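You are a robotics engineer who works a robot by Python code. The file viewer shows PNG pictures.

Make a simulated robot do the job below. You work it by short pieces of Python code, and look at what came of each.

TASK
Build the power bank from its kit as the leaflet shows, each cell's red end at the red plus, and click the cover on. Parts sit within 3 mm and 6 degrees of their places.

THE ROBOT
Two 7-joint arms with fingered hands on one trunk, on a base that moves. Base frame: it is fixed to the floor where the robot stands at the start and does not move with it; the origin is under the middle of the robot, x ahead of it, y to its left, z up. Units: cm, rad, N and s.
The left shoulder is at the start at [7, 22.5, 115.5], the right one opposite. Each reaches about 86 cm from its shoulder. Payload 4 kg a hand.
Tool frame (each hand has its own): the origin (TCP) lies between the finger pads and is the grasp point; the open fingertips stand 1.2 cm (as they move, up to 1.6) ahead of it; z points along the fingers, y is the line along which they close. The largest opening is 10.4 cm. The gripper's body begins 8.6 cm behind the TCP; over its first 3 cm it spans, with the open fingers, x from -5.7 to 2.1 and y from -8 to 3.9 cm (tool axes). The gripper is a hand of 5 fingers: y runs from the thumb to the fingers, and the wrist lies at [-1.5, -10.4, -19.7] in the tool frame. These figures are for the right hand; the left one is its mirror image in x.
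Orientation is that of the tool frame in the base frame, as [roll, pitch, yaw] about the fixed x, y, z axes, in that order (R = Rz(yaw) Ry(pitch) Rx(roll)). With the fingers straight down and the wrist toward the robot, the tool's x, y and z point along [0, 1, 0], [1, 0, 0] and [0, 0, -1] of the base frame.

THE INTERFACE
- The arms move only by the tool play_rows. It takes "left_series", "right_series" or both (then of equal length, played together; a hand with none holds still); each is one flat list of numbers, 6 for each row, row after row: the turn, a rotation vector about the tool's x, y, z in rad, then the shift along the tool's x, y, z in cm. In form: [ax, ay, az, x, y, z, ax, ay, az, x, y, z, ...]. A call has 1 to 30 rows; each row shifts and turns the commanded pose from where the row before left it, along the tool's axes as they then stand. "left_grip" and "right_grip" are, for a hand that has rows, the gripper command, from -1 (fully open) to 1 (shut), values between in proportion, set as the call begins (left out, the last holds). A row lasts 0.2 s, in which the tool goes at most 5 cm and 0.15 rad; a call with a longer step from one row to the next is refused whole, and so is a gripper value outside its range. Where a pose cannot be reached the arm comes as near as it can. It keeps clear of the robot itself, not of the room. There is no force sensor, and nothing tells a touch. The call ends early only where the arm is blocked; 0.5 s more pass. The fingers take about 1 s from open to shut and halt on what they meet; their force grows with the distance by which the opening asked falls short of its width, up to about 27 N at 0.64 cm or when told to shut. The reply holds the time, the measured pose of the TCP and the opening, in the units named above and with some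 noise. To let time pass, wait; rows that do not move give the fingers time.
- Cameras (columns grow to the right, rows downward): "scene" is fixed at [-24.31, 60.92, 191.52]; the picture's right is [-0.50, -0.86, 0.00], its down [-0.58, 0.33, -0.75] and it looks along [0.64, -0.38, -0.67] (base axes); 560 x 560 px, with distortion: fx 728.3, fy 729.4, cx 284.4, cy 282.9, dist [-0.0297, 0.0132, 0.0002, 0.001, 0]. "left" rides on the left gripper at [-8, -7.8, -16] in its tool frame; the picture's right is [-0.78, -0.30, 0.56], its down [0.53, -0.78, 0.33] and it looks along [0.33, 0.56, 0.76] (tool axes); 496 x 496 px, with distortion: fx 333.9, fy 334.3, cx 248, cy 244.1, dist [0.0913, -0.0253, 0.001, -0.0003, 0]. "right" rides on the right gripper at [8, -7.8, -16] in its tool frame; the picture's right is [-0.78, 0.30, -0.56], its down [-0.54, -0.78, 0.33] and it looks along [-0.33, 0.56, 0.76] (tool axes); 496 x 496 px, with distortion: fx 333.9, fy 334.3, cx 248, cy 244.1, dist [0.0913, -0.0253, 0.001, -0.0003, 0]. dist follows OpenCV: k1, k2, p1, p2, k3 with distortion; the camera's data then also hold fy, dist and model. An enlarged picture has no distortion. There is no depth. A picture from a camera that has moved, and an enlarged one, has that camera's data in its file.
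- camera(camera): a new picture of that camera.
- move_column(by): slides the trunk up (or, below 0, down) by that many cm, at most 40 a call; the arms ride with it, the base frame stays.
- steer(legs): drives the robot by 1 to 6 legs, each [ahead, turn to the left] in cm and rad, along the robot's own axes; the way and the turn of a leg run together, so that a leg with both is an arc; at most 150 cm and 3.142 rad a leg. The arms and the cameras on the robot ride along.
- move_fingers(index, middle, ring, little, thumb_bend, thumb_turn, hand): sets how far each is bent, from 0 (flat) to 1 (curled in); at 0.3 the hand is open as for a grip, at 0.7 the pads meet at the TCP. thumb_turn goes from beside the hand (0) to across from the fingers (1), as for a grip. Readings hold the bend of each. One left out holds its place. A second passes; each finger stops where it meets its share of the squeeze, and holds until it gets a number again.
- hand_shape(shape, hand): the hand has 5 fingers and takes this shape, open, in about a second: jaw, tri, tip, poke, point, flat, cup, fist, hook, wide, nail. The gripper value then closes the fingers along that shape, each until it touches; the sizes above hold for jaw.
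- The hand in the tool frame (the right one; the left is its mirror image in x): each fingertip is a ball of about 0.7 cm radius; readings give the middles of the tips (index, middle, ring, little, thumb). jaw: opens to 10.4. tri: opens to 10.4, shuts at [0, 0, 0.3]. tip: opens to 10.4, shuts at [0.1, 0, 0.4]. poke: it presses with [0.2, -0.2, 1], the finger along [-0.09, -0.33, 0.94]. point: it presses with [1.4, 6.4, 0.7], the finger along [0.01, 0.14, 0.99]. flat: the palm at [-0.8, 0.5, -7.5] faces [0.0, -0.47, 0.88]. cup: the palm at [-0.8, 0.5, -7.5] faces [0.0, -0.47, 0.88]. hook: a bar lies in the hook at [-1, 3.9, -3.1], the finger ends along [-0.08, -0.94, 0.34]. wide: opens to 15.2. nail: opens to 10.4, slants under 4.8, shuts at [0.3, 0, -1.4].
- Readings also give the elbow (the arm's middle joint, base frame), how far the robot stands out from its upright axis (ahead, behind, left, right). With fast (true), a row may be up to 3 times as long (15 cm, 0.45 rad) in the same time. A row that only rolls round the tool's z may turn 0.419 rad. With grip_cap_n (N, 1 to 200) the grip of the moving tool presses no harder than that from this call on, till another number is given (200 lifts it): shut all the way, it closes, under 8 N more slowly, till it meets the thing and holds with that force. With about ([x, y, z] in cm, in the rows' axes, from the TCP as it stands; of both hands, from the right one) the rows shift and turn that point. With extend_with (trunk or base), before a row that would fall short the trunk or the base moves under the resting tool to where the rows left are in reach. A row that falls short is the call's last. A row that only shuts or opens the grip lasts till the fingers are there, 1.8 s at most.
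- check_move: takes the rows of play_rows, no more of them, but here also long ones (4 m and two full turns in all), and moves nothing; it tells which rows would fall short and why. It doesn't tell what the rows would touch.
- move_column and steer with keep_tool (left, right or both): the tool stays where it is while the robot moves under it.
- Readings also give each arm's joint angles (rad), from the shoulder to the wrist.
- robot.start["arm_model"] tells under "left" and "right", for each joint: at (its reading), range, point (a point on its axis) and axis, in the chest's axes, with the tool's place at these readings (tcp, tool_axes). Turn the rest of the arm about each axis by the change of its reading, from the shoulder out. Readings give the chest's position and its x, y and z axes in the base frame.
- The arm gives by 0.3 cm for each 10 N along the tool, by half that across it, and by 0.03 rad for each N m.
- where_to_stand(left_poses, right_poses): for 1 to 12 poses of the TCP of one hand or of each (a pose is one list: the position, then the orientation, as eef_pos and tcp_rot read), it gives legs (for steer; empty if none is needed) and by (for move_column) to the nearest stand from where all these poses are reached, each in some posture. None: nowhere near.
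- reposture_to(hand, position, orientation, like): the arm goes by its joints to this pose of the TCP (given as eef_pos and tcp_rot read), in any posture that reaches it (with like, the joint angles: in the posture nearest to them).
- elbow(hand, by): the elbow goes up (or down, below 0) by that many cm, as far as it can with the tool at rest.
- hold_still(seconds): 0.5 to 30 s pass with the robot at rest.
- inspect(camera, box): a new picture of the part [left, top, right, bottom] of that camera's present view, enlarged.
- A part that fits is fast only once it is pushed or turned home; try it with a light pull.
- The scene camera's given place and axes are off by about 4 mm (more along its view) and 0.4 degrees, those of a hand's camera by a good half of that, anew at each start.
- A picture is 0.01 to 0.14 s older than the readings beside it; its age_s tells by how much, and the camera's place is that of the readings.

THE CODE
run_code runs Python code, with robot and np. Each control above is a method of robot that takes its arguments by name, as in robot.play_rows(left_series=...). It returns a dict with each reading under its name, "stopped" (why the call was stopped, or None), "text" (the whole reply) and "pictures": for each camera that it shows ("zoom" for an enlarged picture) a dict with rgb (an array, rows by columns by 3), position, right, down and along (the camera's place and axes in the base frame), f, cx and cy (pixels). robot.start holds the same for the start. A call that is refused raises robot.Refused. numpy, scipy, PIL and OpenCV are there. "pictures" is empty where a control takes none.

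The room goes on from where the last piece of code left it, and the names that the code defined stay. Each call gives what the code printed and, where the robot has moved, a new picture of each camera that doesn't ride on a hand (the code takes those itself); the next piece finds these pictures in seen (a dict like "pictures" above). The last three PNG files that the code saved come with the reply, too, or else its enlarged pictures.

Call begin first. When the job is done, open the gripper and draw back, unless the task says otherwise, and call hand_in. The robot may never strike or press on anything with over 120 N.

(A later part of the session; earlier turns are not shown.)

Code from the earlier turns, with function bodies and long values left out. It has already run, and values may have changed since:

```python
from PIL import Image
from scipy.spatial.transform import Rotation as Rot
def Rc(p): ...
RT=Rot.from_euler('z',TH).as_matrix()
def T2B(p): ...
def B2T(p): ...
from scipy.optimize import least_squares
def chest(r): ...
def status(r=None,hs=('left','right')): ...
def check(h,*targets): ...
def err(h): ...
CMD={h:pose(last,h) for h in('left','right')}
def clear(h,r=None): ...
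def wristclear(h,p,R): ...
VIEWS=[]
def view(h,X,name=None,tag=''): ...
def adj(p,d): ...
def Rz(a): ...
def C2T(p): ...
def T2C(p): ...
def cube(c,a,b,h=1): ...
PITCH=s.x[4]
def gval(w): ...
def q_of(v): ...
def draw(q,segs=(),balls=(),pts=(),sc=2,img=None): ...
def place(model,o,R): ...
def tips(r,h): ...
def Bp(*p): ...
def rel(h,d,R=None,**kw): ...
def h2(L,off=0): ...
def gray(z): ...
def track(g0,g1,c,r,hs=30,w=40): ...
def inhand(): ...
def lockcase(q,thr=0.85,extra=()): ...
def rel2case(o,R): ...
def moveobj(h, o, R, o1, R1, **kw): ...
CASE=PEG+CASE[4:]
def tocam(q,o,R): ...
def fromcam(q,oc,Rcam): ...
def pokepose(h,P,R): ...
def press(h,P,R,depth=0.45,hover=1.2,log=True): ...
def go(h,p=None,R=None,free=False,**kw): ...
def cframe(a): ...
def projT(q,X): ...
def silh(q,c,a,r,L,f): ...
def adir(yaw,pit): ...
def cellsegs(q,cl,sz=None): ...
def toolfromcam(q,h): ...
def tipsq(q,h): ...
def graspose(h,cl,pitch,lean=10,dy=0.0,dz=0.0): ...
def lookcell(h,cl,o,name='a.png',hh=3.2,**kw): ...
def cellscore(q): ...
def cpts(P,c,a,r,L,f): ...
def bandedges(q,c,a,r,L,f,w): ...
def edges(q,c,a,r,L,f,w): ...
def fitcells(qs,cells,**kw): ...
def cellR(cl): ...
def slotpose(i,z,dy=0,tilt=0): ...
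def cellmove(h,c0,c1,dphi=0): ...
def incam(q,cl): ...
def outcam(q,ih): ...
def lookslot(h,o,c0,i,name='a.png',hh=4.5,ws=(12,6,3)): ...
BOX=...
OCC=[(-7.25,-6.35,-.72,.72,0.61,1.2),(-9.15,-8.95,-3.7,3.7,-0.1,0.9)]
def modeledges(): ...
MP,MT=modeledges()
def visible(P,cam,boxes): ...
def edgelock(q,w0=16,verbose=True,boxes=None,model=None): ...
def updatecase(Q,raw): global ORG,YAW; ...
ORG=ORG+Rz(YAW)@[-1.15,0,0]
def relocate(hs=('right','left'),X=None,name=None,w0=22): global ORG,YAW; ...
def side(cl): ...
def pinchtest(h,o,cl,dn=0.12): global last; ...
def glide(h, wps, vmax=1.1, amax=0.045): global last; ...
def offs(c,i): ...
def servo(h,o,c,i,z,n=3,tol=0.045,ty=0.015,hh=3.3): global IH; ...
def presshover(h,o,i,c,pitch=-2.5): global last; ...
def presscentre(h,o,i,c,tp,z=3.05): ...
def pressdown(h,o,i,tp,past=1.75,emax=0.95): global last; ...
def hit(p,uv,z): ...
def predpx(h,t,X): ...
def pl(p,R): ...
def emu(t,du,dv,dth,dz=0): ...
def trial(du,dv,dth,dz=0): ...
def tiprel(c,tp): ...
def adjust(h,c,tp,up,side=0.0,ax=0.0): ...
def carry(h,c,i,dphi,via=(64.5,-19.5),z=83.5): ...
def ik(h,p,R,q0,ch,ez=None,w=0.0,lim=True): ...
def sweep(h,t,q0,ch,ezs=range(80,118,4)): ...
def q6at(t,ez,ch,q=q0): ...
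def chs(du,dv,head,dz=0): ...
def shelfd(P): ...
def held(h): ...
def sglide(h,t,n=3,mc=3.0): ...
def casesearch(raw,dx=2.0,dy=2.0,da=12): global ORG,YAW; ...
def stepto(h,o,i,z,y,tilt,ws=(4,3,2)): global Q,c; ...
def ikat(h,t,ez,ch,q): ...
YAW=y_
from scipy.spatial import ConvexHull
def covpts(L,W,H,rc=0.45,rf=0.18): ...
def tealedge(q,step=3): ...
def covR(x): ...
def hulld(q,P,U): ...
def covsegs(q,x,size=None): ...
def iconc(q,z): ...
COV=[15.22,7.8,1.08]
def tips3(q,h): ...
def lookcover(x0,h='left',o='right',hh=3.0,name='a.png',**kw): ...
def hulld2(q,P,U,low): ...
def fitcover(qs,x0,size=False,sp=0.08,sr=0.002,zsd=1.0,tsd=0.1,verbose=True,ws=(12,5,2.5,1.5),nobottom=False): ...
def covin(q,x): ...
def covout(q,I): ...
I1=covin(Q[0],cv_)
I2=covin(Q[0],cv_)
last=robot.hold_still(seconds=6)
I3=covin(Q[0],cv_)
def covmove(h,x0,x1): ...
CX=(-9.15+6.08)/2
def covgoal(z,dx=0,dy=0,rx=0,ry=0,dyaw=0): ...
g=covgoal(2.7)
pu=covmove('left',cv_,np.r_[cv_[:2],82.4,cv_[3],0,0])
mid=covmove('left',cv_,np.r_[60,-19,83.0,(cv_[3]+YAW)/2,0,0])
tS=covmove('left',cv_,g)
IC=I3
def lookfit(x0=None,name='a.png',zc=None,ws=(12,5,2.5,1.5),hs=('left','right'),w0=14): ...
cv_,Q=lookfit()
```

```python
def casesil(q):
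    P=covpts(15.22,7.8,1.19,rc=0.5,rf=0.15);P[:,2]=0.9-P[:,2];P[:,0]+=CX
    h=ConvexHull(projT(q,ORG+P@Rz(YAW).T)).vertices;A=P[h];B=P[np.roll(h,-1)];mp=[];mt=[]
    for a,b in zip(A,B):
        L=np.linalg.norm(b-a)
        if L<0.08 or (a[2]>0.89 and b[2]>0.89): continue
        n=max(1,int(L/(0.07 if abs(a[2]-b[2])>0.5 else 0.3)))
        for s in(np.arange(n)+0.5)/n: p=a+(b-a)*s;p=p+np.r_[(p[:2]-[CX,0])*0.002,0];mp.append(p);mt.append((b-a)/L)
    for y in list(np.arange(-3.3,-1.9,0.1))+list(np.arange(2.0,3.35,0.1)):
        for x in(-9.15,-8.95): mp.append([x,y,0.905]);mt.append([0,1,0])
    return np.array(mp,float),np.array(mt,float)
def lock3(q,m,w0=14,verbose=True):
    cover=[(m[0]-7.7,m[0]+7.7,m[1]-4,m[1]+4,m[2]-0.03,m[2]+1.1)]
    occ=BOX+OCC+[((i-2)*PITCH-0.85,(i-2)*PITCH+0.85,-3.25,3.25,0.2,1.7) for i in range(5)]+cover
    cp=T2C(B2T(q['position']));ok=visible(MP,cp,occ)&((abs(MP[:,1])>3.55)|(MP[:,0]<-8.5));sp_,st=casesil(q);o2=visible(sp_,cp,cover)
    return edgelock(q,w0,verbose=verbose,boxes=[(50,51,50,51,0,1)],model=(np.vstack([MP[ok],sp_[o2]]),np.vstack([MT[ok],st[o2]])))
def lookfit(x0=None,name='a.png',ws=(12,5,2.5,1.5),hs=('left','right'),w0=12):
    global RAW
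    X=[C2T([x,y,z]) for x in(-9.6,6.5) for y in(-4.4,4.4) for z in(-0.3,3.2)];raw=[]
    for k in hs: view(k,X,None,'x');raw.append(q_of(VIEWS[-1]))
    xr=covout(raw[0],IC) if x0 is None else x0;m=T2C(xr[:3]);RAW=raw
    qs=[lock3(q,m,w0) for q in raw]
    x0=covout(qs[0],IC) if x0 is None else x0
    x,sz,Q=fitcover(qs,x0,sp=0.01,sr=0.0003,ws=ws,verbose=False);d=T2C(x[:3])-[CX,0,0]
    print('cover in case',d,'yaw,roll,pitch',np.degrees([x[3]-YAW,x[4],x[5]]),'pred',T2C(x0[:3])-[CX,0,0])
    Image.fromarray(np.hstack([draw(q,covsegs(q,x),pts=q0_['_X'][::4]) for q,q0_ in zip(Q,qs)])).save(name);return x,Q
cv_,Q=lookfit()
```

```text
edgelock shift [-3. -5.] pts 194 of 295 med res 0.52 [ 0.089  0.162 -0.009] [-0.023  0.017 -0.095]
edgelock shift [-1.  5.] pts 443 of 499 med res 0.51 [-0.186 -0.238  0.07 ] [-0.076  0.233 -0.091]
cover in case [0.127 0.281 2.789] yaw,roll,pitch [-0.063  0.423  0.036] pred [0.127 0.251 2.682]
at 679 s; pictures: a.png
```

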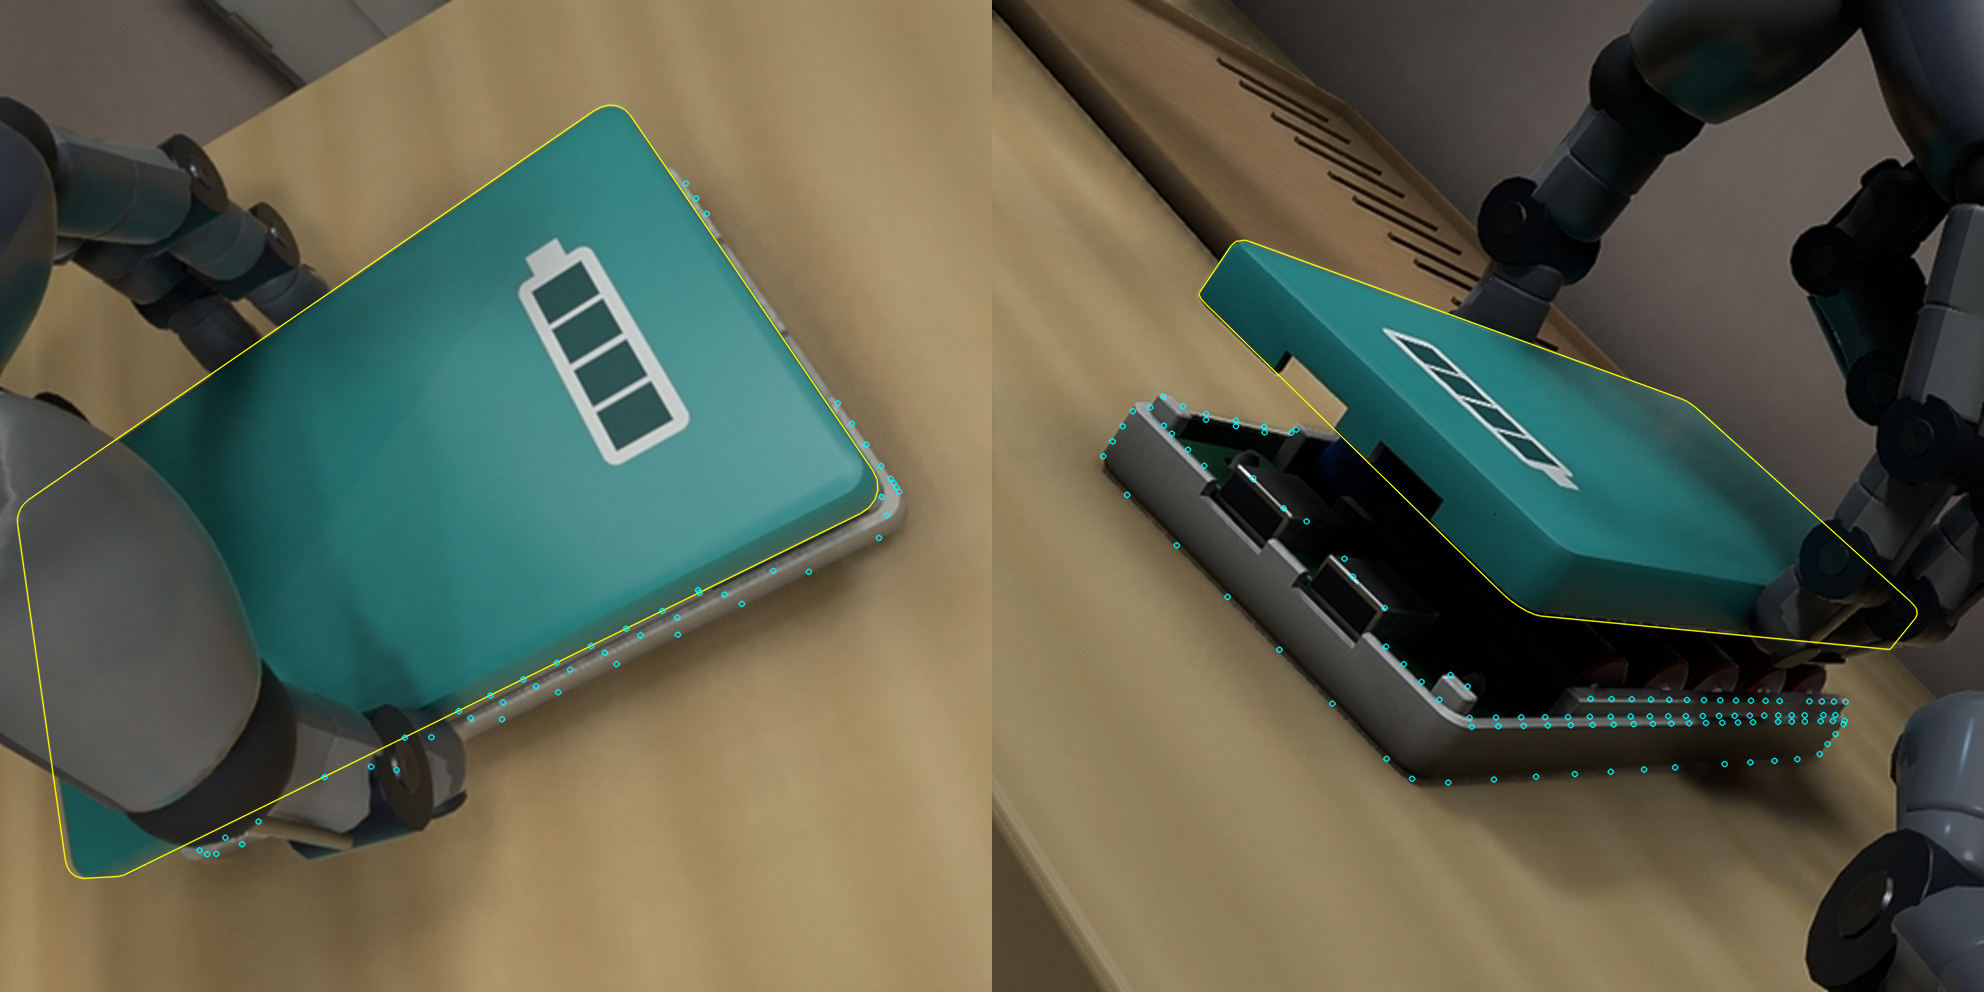

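```python
IC=covin(Q[0],cv_)
go('left',*covmove('left',cv_,covgoal(2.05)),step=0.25,astep=0.02);cv_,Q=lookfit();IC=covin(Q[0],cv_)
go('left',*covmove('left',cv_,covgoal(1.5)),step=0.2,astep=0.02);cv_,Q=lookfit();print(covin(Q[0],cv_)[0]-IC[0],err('left'),last['left_width']);IC=covin(Q[0],cv_)
```

```text
edgelock shift [ 1. -4.] pts 189 of 327 med res 0.69 [-0.046  0.036 -0.268] [-0.06  -0.062 -0.006]
edgelock shift [0. 5.] pts 371 of 488 med res 0.63 [-0.269 -0.362  0.092] [-0.244  0.357 -0.351]
cover in case [-0.102 -0.069  2.213] yaw,roll,pitch [-0.208 -1.474  0.135] pred [-0.092  0.058  2.494]
edgelock shift [-8. -1.] pts 147 of 197 med res 0.63 [ 0.007  0.008 -0.424] [0.087 0.003 0.012]
edgelock shift [1. 4.] pts 126 of 169 med res 0.29 [ 0.007 -0.158  0.022] [-0.05  -0.084  0.051]
cover in case [ 0.011 -0.003  1.364] yaw,roll,pitch [ 0.227 -0.336  0.437] pred [-0.001 -0.003  1.359]
[-0.015  0.004 -0.002] (array([ 0.179,  0.08 , -0.113]), array([-0.18 ,  0.138,  0.304])) 7.21
at 681 s; pictures: scene, a.png
```

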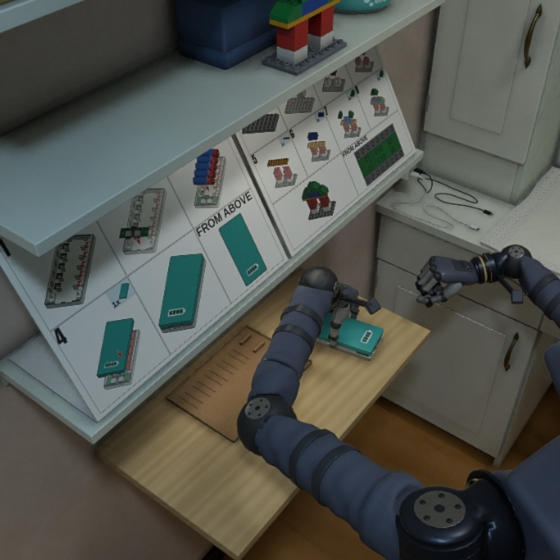

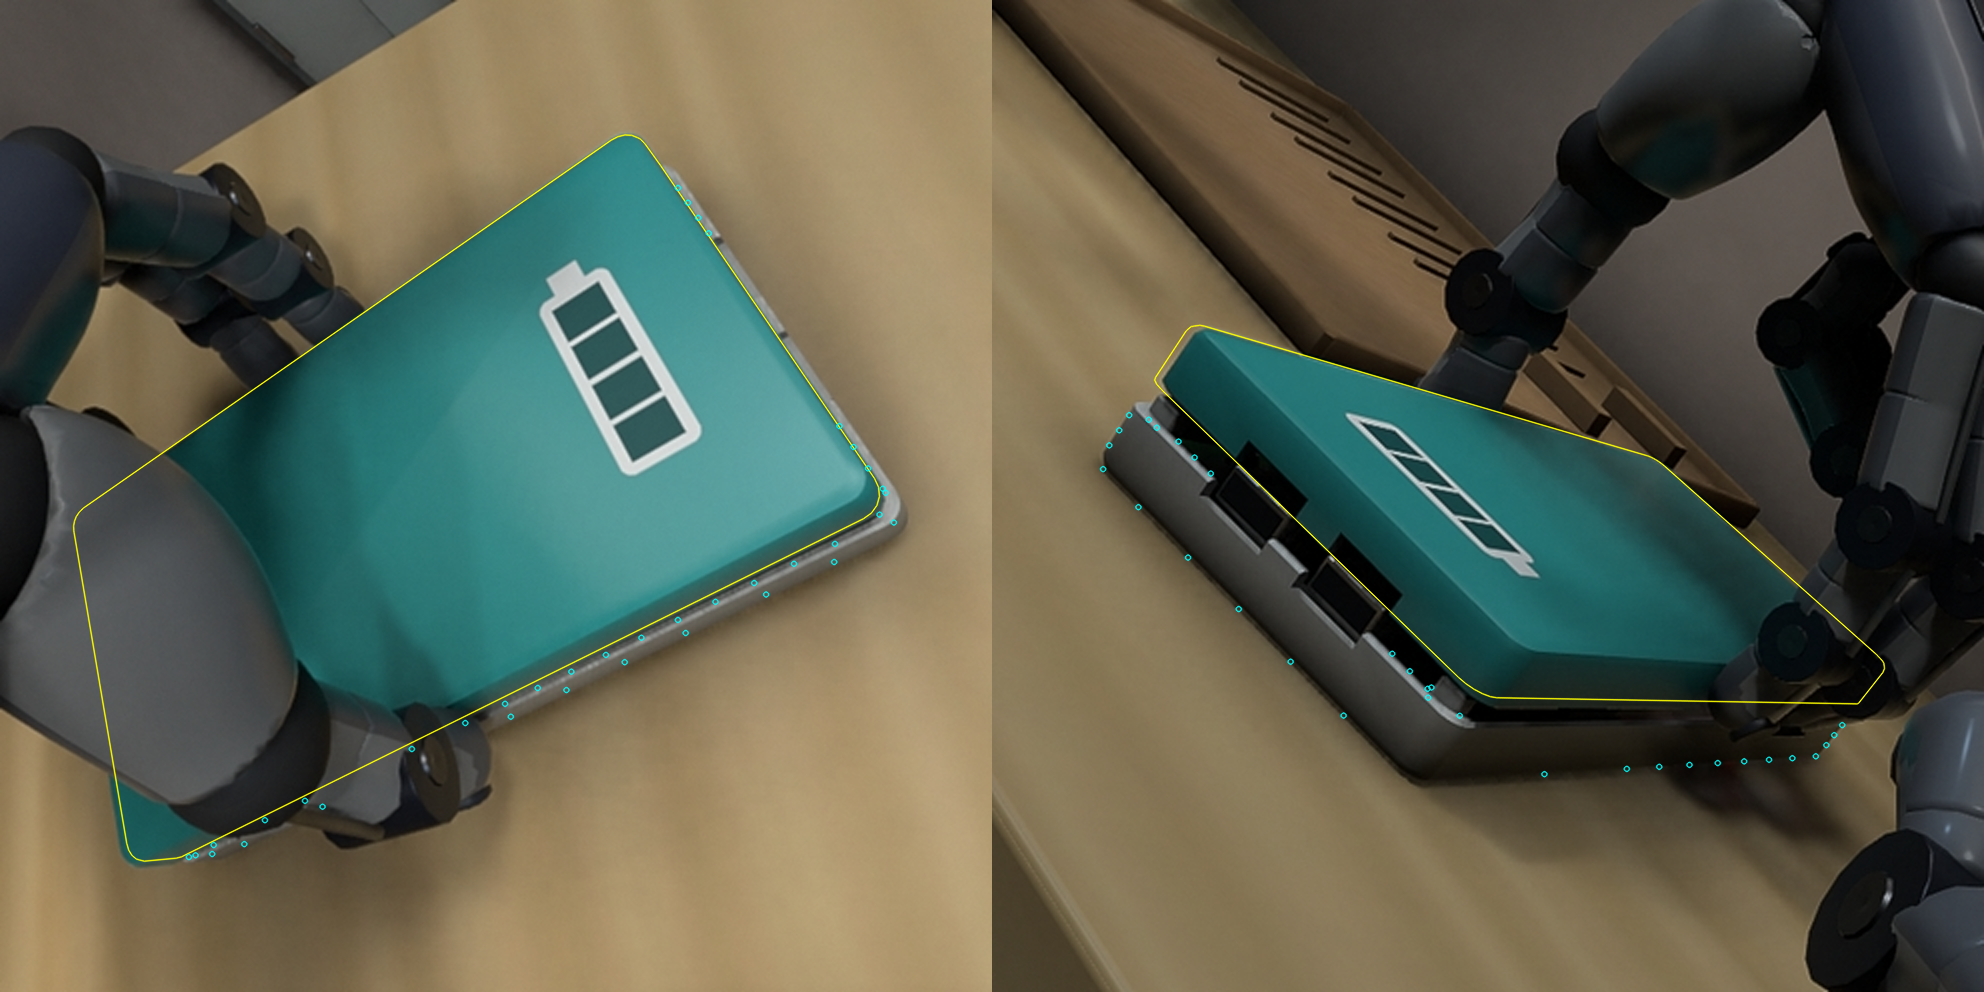

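```python
vR=[v for v in VIEWS if v['h']=='right'][-3];QR=lock3(q_of(vR),np.array([CX+0.13,0.28,2.79]),12)
X=[C2T([x,y,z]) for x in(-9.6,6.5) for y in(-4.4,4.4) for z in(-0.3,3.2)]
def samecam(q,QR):
    q2=dict(q);q2.update({k:QR[k] for k in('position','right','down','along')});return q2
def lookfit2(x0,name='a.png',wr=1):
    global QR
    raw=[]
    for k in('left','right'): view(k,X,None,'x');raw.append(q_of(VIEWS[-1]))
    m=T2C(x0[:3]);qr=lock3(samecam(raw[1],QR),m,wr)
    x,_,_=fitcover([qr],x0,sp=0.001,sr=0.00003,zsd=0.3,tsd=0.02,verbose=False);print('right only',T2C(x[:3])-[CX,0,0],np.degrees([x[3]-YAW,x[4],x[5]]))
    Us=tealedge(raw[0]);P=x[:3]+covpts(*COV)@covR(x).T;e=np.zeros(6)
    for w in(14,6,3,1.5):
        d=hulld(adj(raw[0],e),P,Us);g=abs(d)<w
        e=least_squares(lambda e:np.r_[hulld(adj(raw[0],e),P,Us[g])/2,e[:3]/0.15,e[3:]/0.003],e,loss='soft_l1',x_scale=[.1]*3+[.003]*3).x
    ql=lock3(adj(raw[0],e),T2C(x[:3]),2)
    x,_,Q=fitcover([ql,qr],x,sp=0.02,sr=0.0005,verbose=False,ws=(6,3,1.5));print('both',T2C(x[:3])-[CX,0,0],np.degrees([x[3]-YAW,x[4],x[5]]))
    Image.fromarray(np.hstack([draw(q,covsegs(q,x),pts=q0_['_X'][::3]) for q,q0_ in zip(Q,(ql,qr))])).save(name);return x,Q
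cv_,Q=lookfit2(cv_)
```

```text
edgelock shift [-1.  5.] pts 443 of 499 med res 0.51 [-0.186 -0.238  0.07 ] [-0.076  0.233 -0.091]
edgelock shift [-1.  0.] pts 241 of 352 med res 0.77 [-0.064 -0.222  0.05 ] [-0.341  0.065 -0.29 ]
right only [1.06 0.66 1.  ] [-1.374 -0.008 -0.241]
edgelock shift [-2. -2.] pts 100 of 168 med res 0.58 [ 0.003  0.019 -0.035] [-0.096 -0.004 -0.178]
both [1.09  0.682 0.987] [-1.331  0.073 -0.249]
at 681 s; pictures: a.png
```

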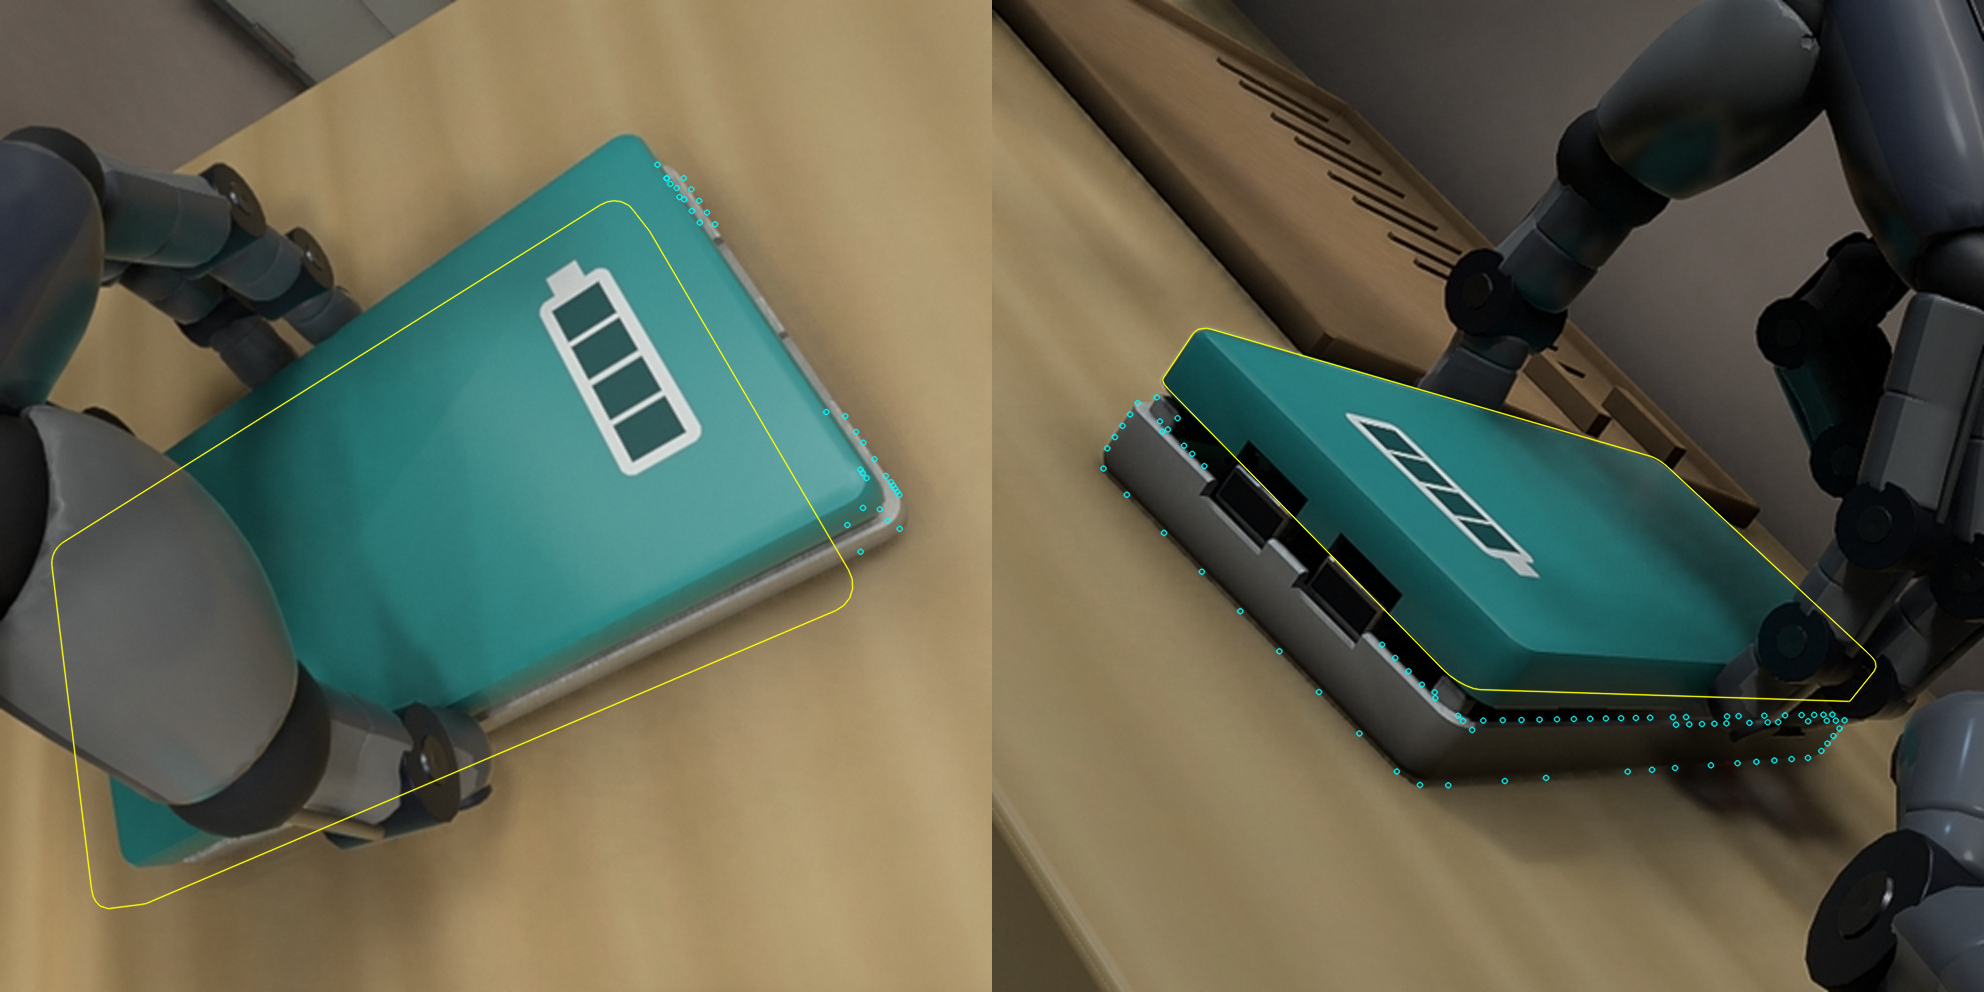

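```python
def lookfit2(x0,name='a.png',wl=5):
    raw=[]
    for k in('left','right'): view(k,X,None,'x');raw.append(q_of(VIEWS[-1]))
    qr=samecam(raw[1],QR)
    x,_,Q=fitcover([raw[0],qr],x0,sp=0.01,sr=0.0003,verbose=False,ws=(20,12,5,2.5));print('raw left',T2C(x[:3])-[CX,0,0],np.degrees([x[3]-YAW,x[4],x[5]]))
    m=T2C(x[:3])+[0,0,0.1];ql=lock3(raw[0],m,wl)
    x,_,Q=fitcover([ql,qr],x,sp=0.01,sr=0.0003,verbose=False,ws=(12,6,3,1.5));print('both',T2C(x[:3])-[CX,0,0],np.degrees([x[3]-YAW,x[4],x[5]]))
    sil=[ORG+p@Rz(YAW).T for p in casesil(qr)[0][::3]]
    Image.fromarray(np.hstack([draw(Q[0],covsegs(Q[0],x),pts=ql['_X'][::3]),draw(Q[1],covsegs(Q[1],x),pts=sil)])).save(name);return x,Q
cv_,Q=lookfit2(covgoal(1.4))
def corners(name='b.png',z=1.0):
    ims=[]
    for h,pts in(('left',[(-9,3.7),(-9,-3.7)]),('right',[(-9,3.7),(-9,-3.7)])):
        row=[]
        for x,y in pts: row.append(np.asarray(view(h,cube(C2T([x,y,z-1]),1.2,1.2,2),None,'x')['rgb']))
        ims.append(np.hstack(row))
    im=np.hstack(ims).astype(float);Image.fromarray((255*(im/255)**0.7).astype(np.uint8)).save(name)
corners()
```

```text
raw left [ 0.164 -0.11   1.296] [0.328 1.441 0.428]
edgelock shift [-3. -3.] pts 157 of 196 med res 0.36 [-0.053  0.071 -0.33 ] [ 0.025 -0.075  0.051]
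both [ 0.155 -0.001  1.355] [0.199 0.491 0.199]
at 681 s; pictures: a.png, b.png
```

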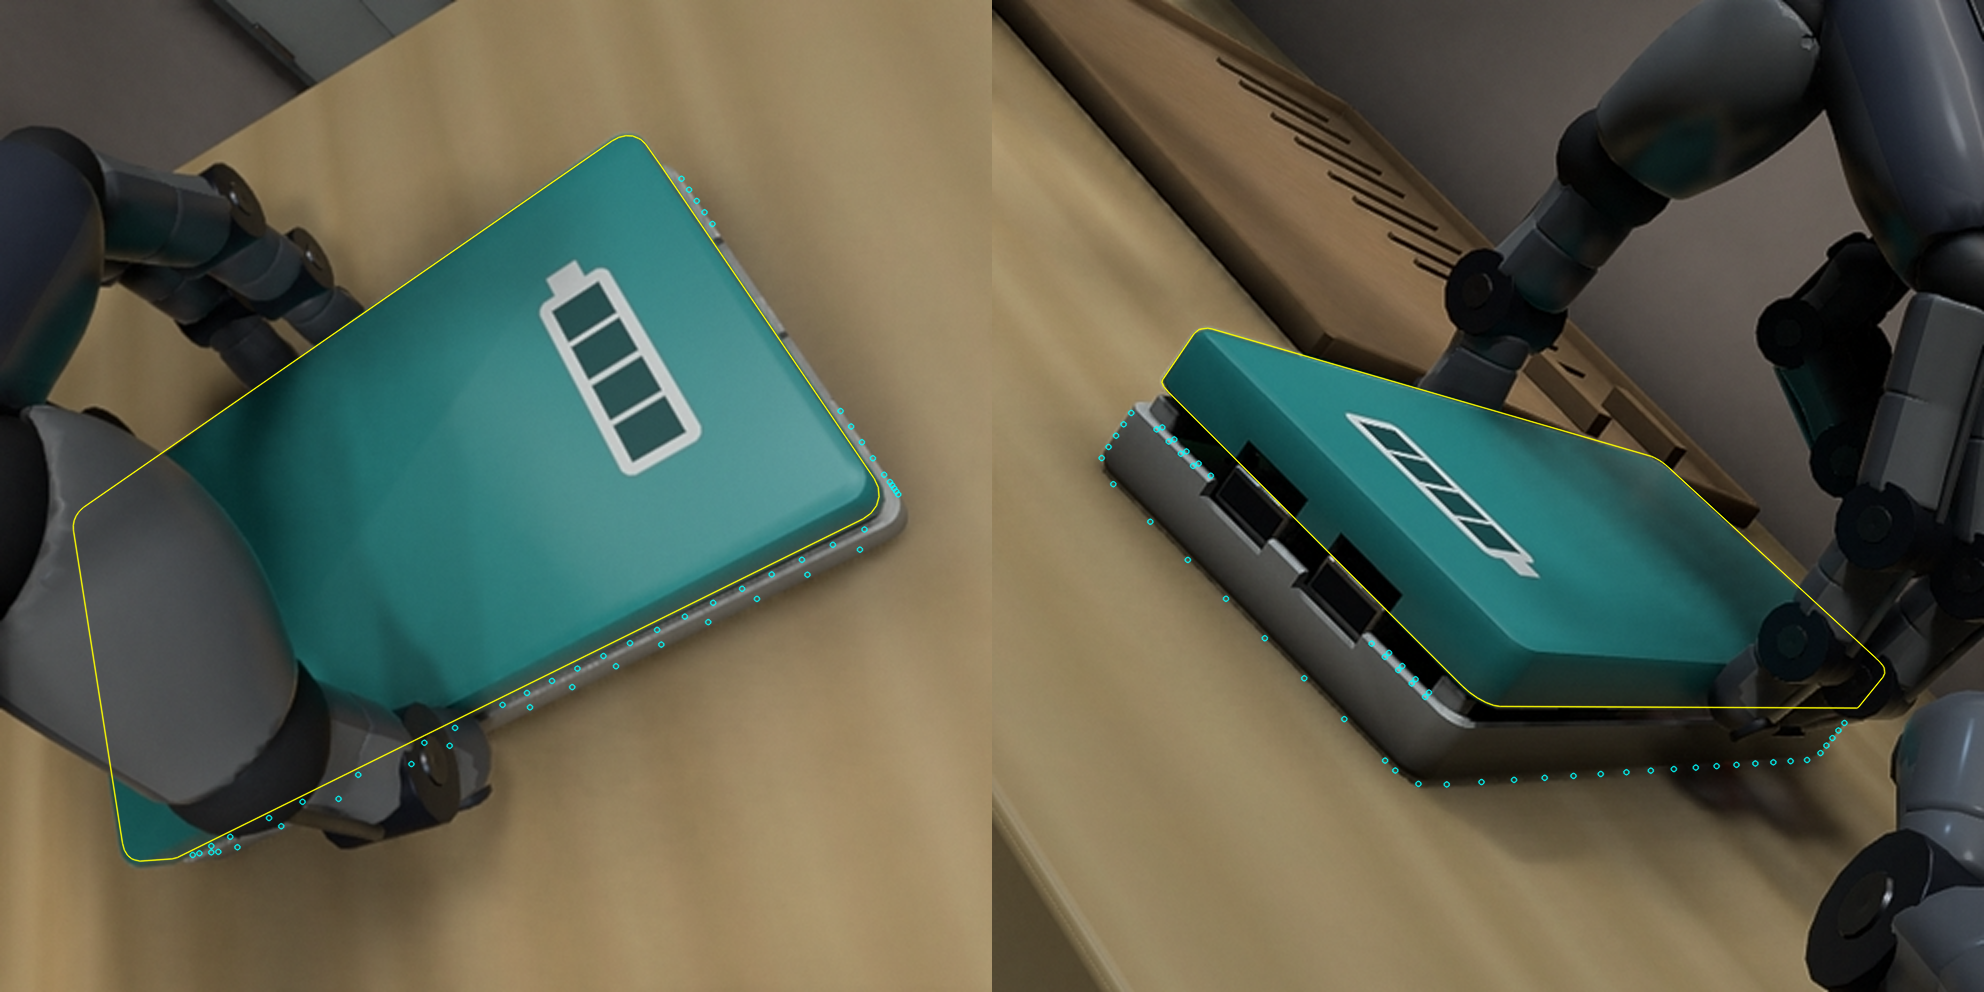

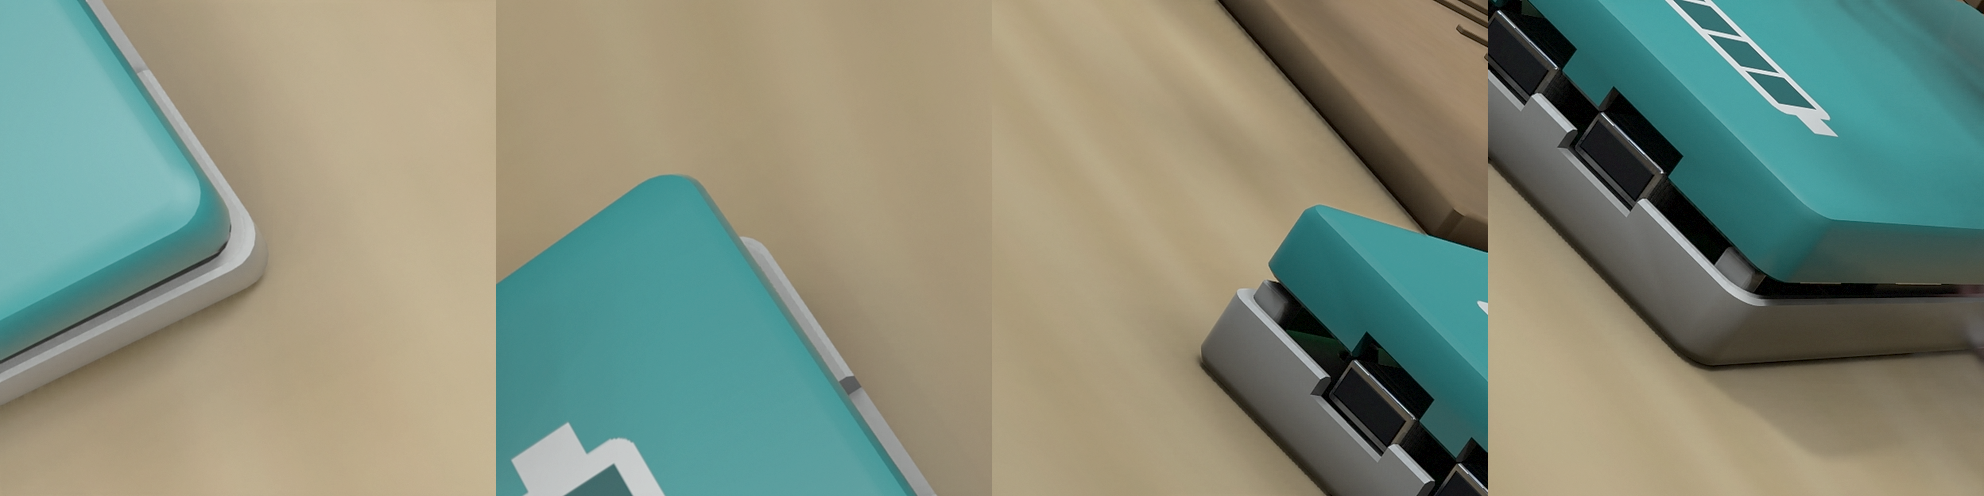

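```python
rel('left',Rz(YAW)@np.array([-0.19,0.02,0.04]),step=0.1)
cv_,Q=lookfit2(covgoal(1.38));corners()
```

```text
raw left [-0.1   -0.121  1.365] [ 0.28   0.803 -0.314]
edgelock shift [-3. -3.] pts 103 of 154 med res 0.70 [ 0.052  0.074 -0.174] [0.023 0.005 0.061]
both [-0.148 -0.01   1.359] [ 0.214  0.214 -0.342]
at 682 s; pictures: scene, a.png, b.png
```

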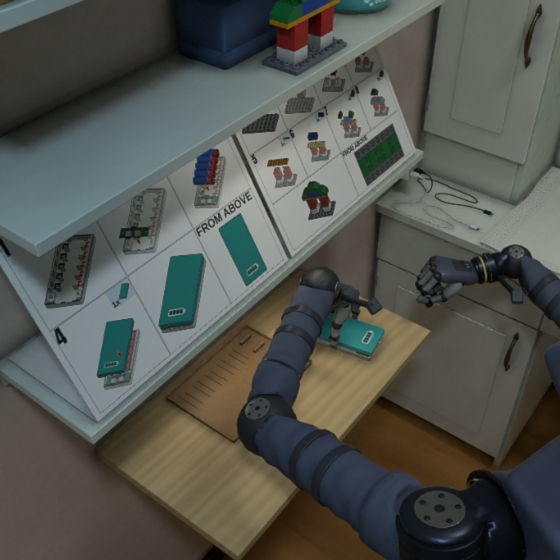

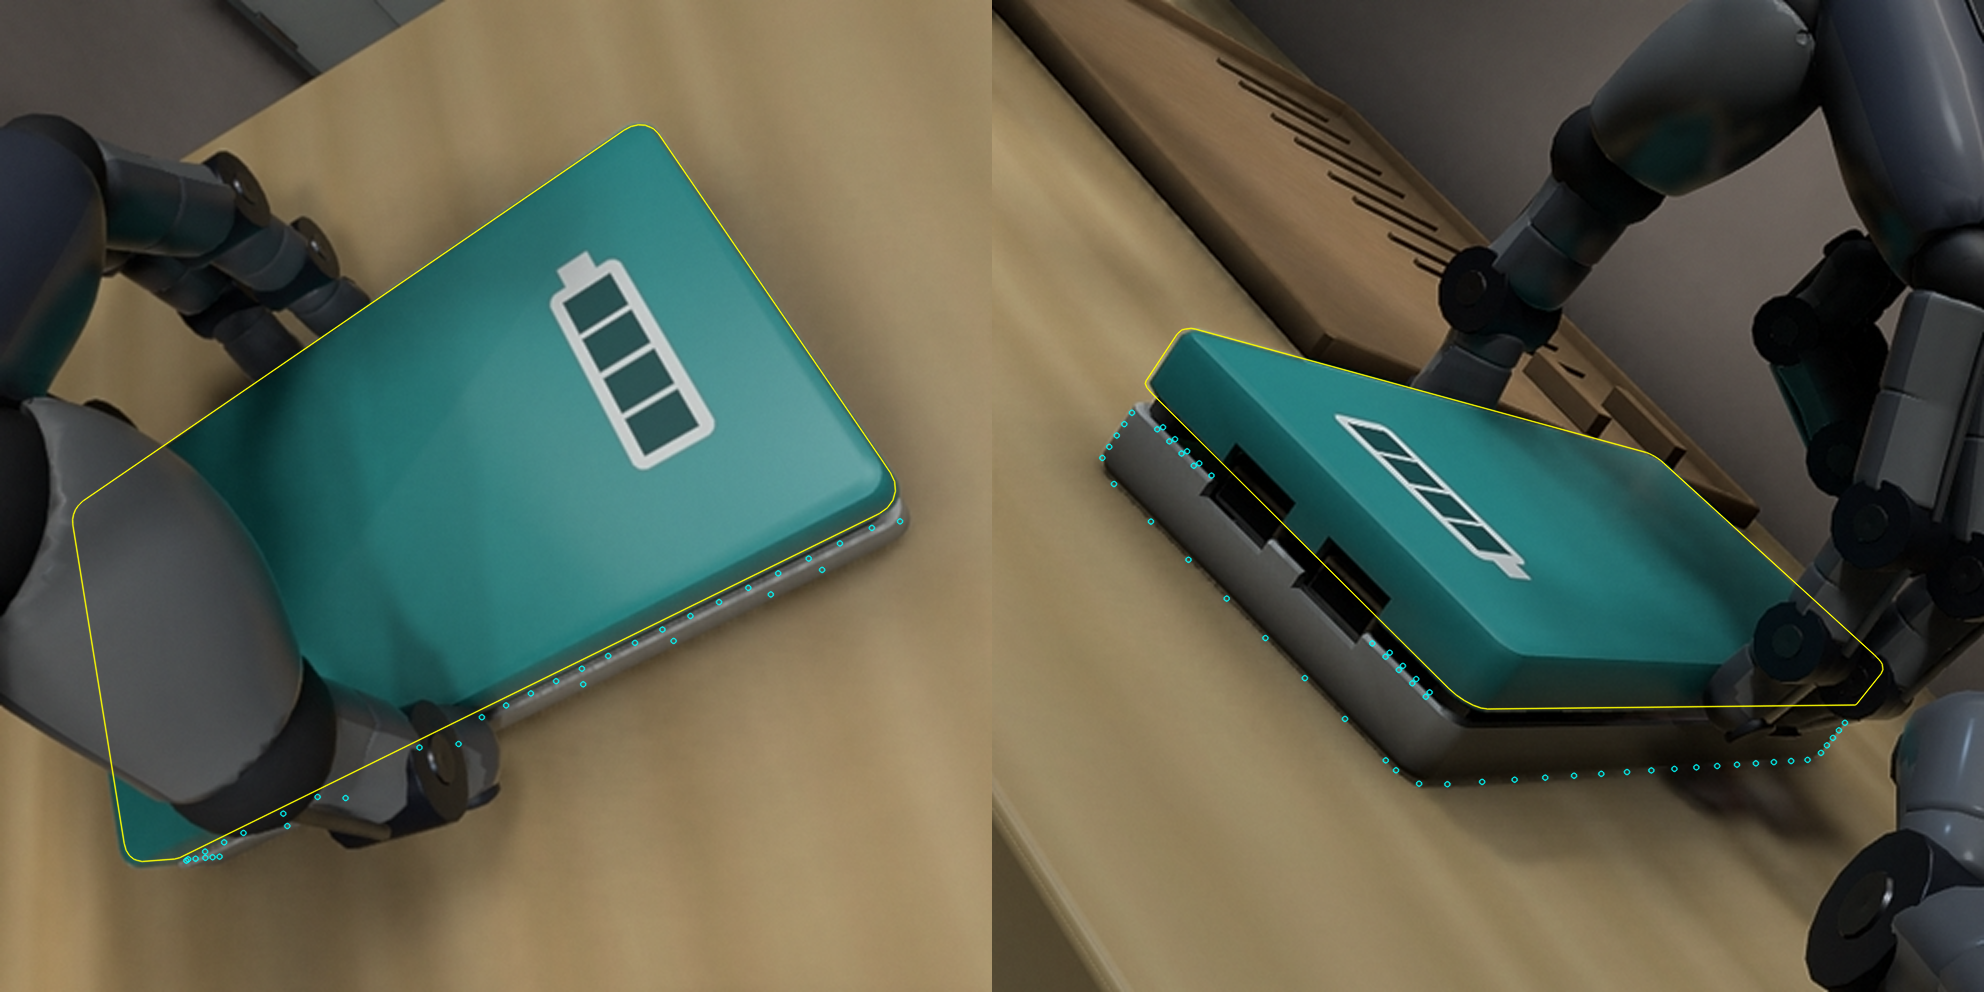

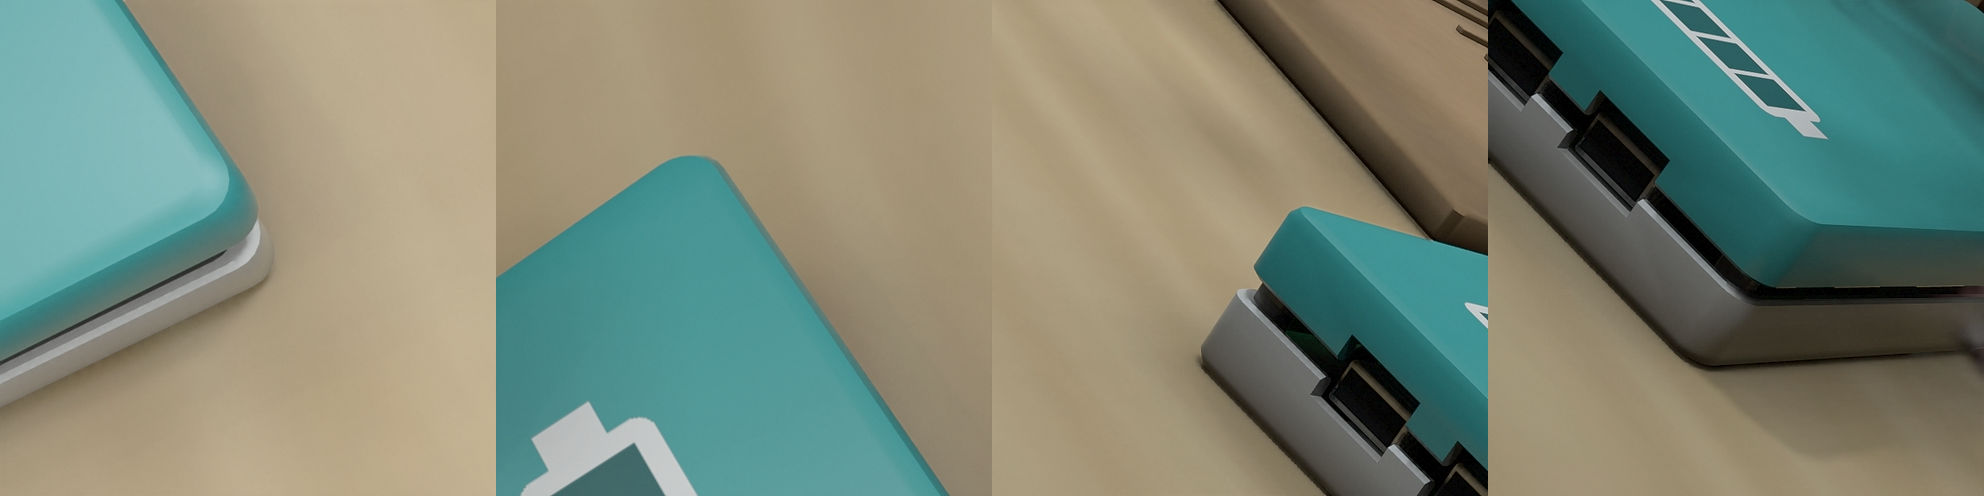

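```python
rel('left',Rz(YAW)@np.array([0.04,0.04,-0.38]),step=0.1);print(err('left'),last['left_width'],last['left_fingertips'])
cv_,Q=lookfit2(covgoal(1.1));corners();print([covR(cv_).T@(t-cv_[:3]) for t in tips3(Q[0],'left')])
```

```text
(array([ 0.006, -0.019, -0.003]), array([-0.292,  0.057,  0.246])) 7.21 [[-0.87, 4.26, 0.43], [0.85, 4.21, 0.39], [2.52, -0.38, -6.47], [3.68, -0.6, -6.97], [-0.08, -4.52, 0.35]]
raw left [-0.16   0.024  1.01 ] [0.287 0.655 0.046]
edgelock shift [ 0. -1.] pts 47 of 60 med res 0.53 [-0.1    0.024 -0.027] [-0.085 -0.07  -0.06 ]
both [-0.063  0.037  1.027] [ 0.385  0.623 -0.07 ]
[array([-0.415, -4.235,  0.72 ]), array([ 1.304, -4.172,  0.773]), array([0.31 , 4.551, 0.724])]
at 683 s; pictures: scene, a.png, b.png
```

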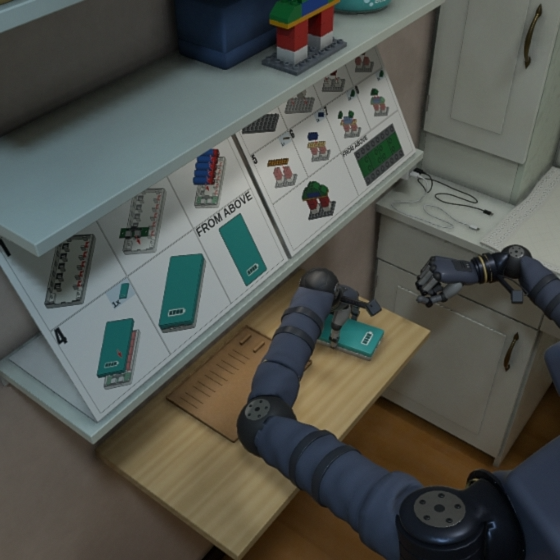

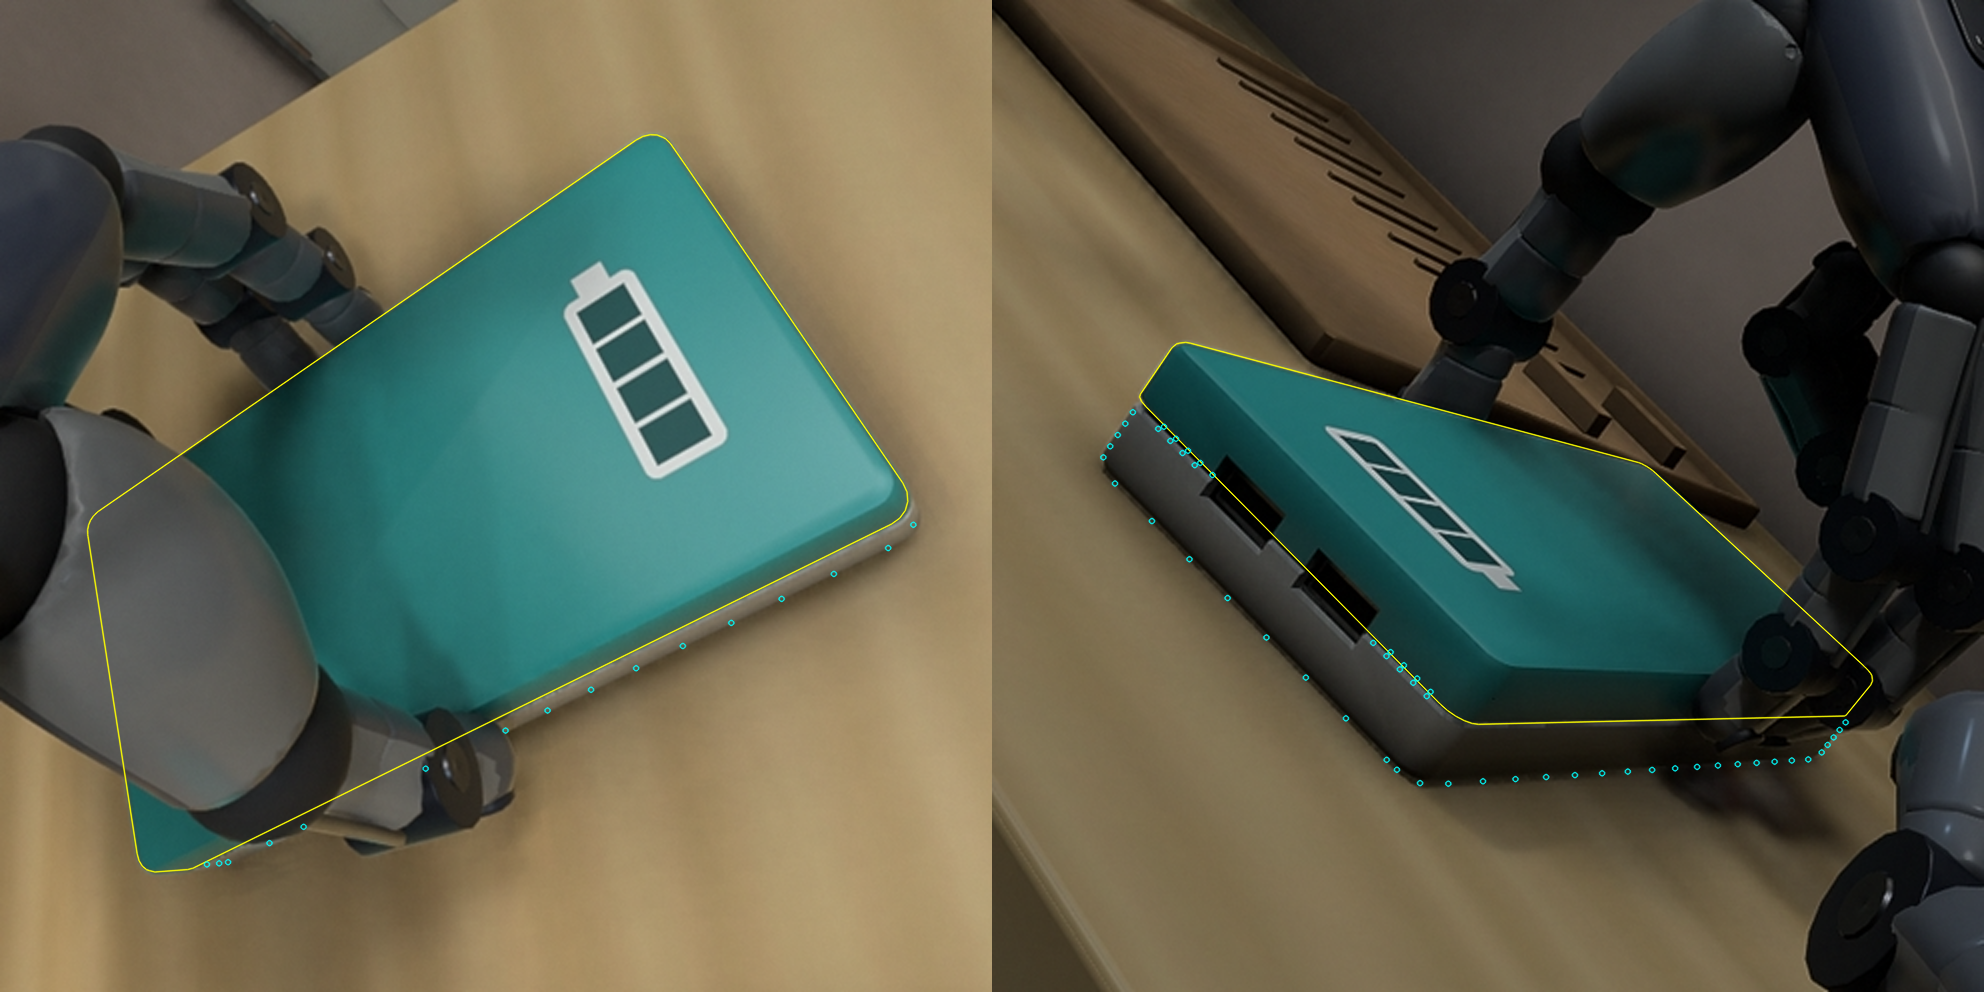

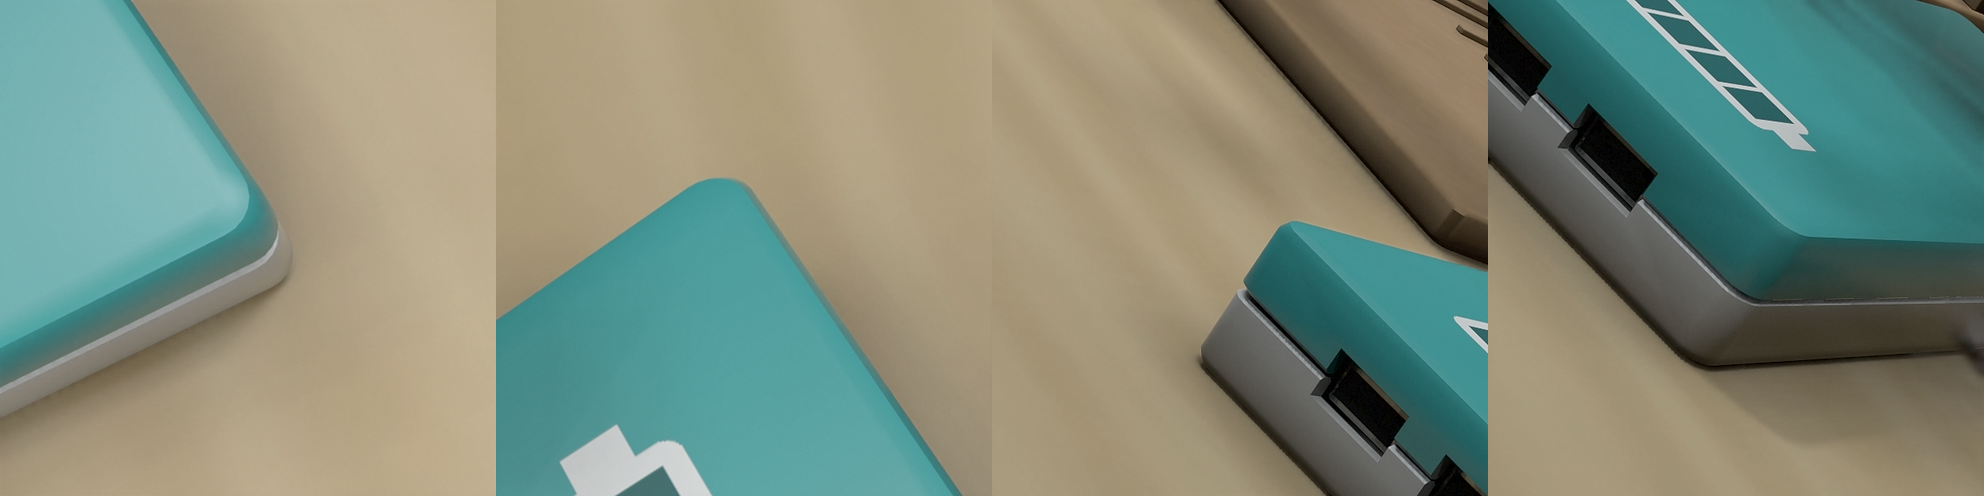

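```python
rel('left',[0,0,-0.15],step=0.08);print(err('left'))
last=robot.play_rows(left_series=[0]*12,left_grip=gval(9.0));print(last['left_width'])
rel('left',[0,0,2.2],step=0.5);print(clear('left'))
cv_,Q=lookfit2(covgoal(0.98));corners()
def seam(name='c.png',h='right',pts=((-9,3.6),(-9,-3.6),(-2,-3.9),(5.6,-3.8))):
    im=np.hstack([np.asarray(view(h,cube(C2T([x,y,0]),1.0,1.0,1.8),None,'x')['rgb']) for x,y in pts]).astype(float);Image.fromarray((255*(im/255)**0.6).astype(np.uint8)).save(name);return im
S0=seam()
```

```text
(array([-0.014,  0.011,  0.107]), array([-0.382, -0.077,  0.244]))
8.67
2.3
raw left [-0.041 -0.074  0.989] [ 0.403  0.417 -0.047]
edgelock shift [-5. -2.] pts 120 of 151 med res 0.31 [-0.058 -0.014 -0.324] [-0.043  0.01   0.35 ]
both [-0.077 -0.012  1.031] [-0.022 -0.453 -0.184]
at 687 s; pictures: scene, a.png, b.png, c.png
```

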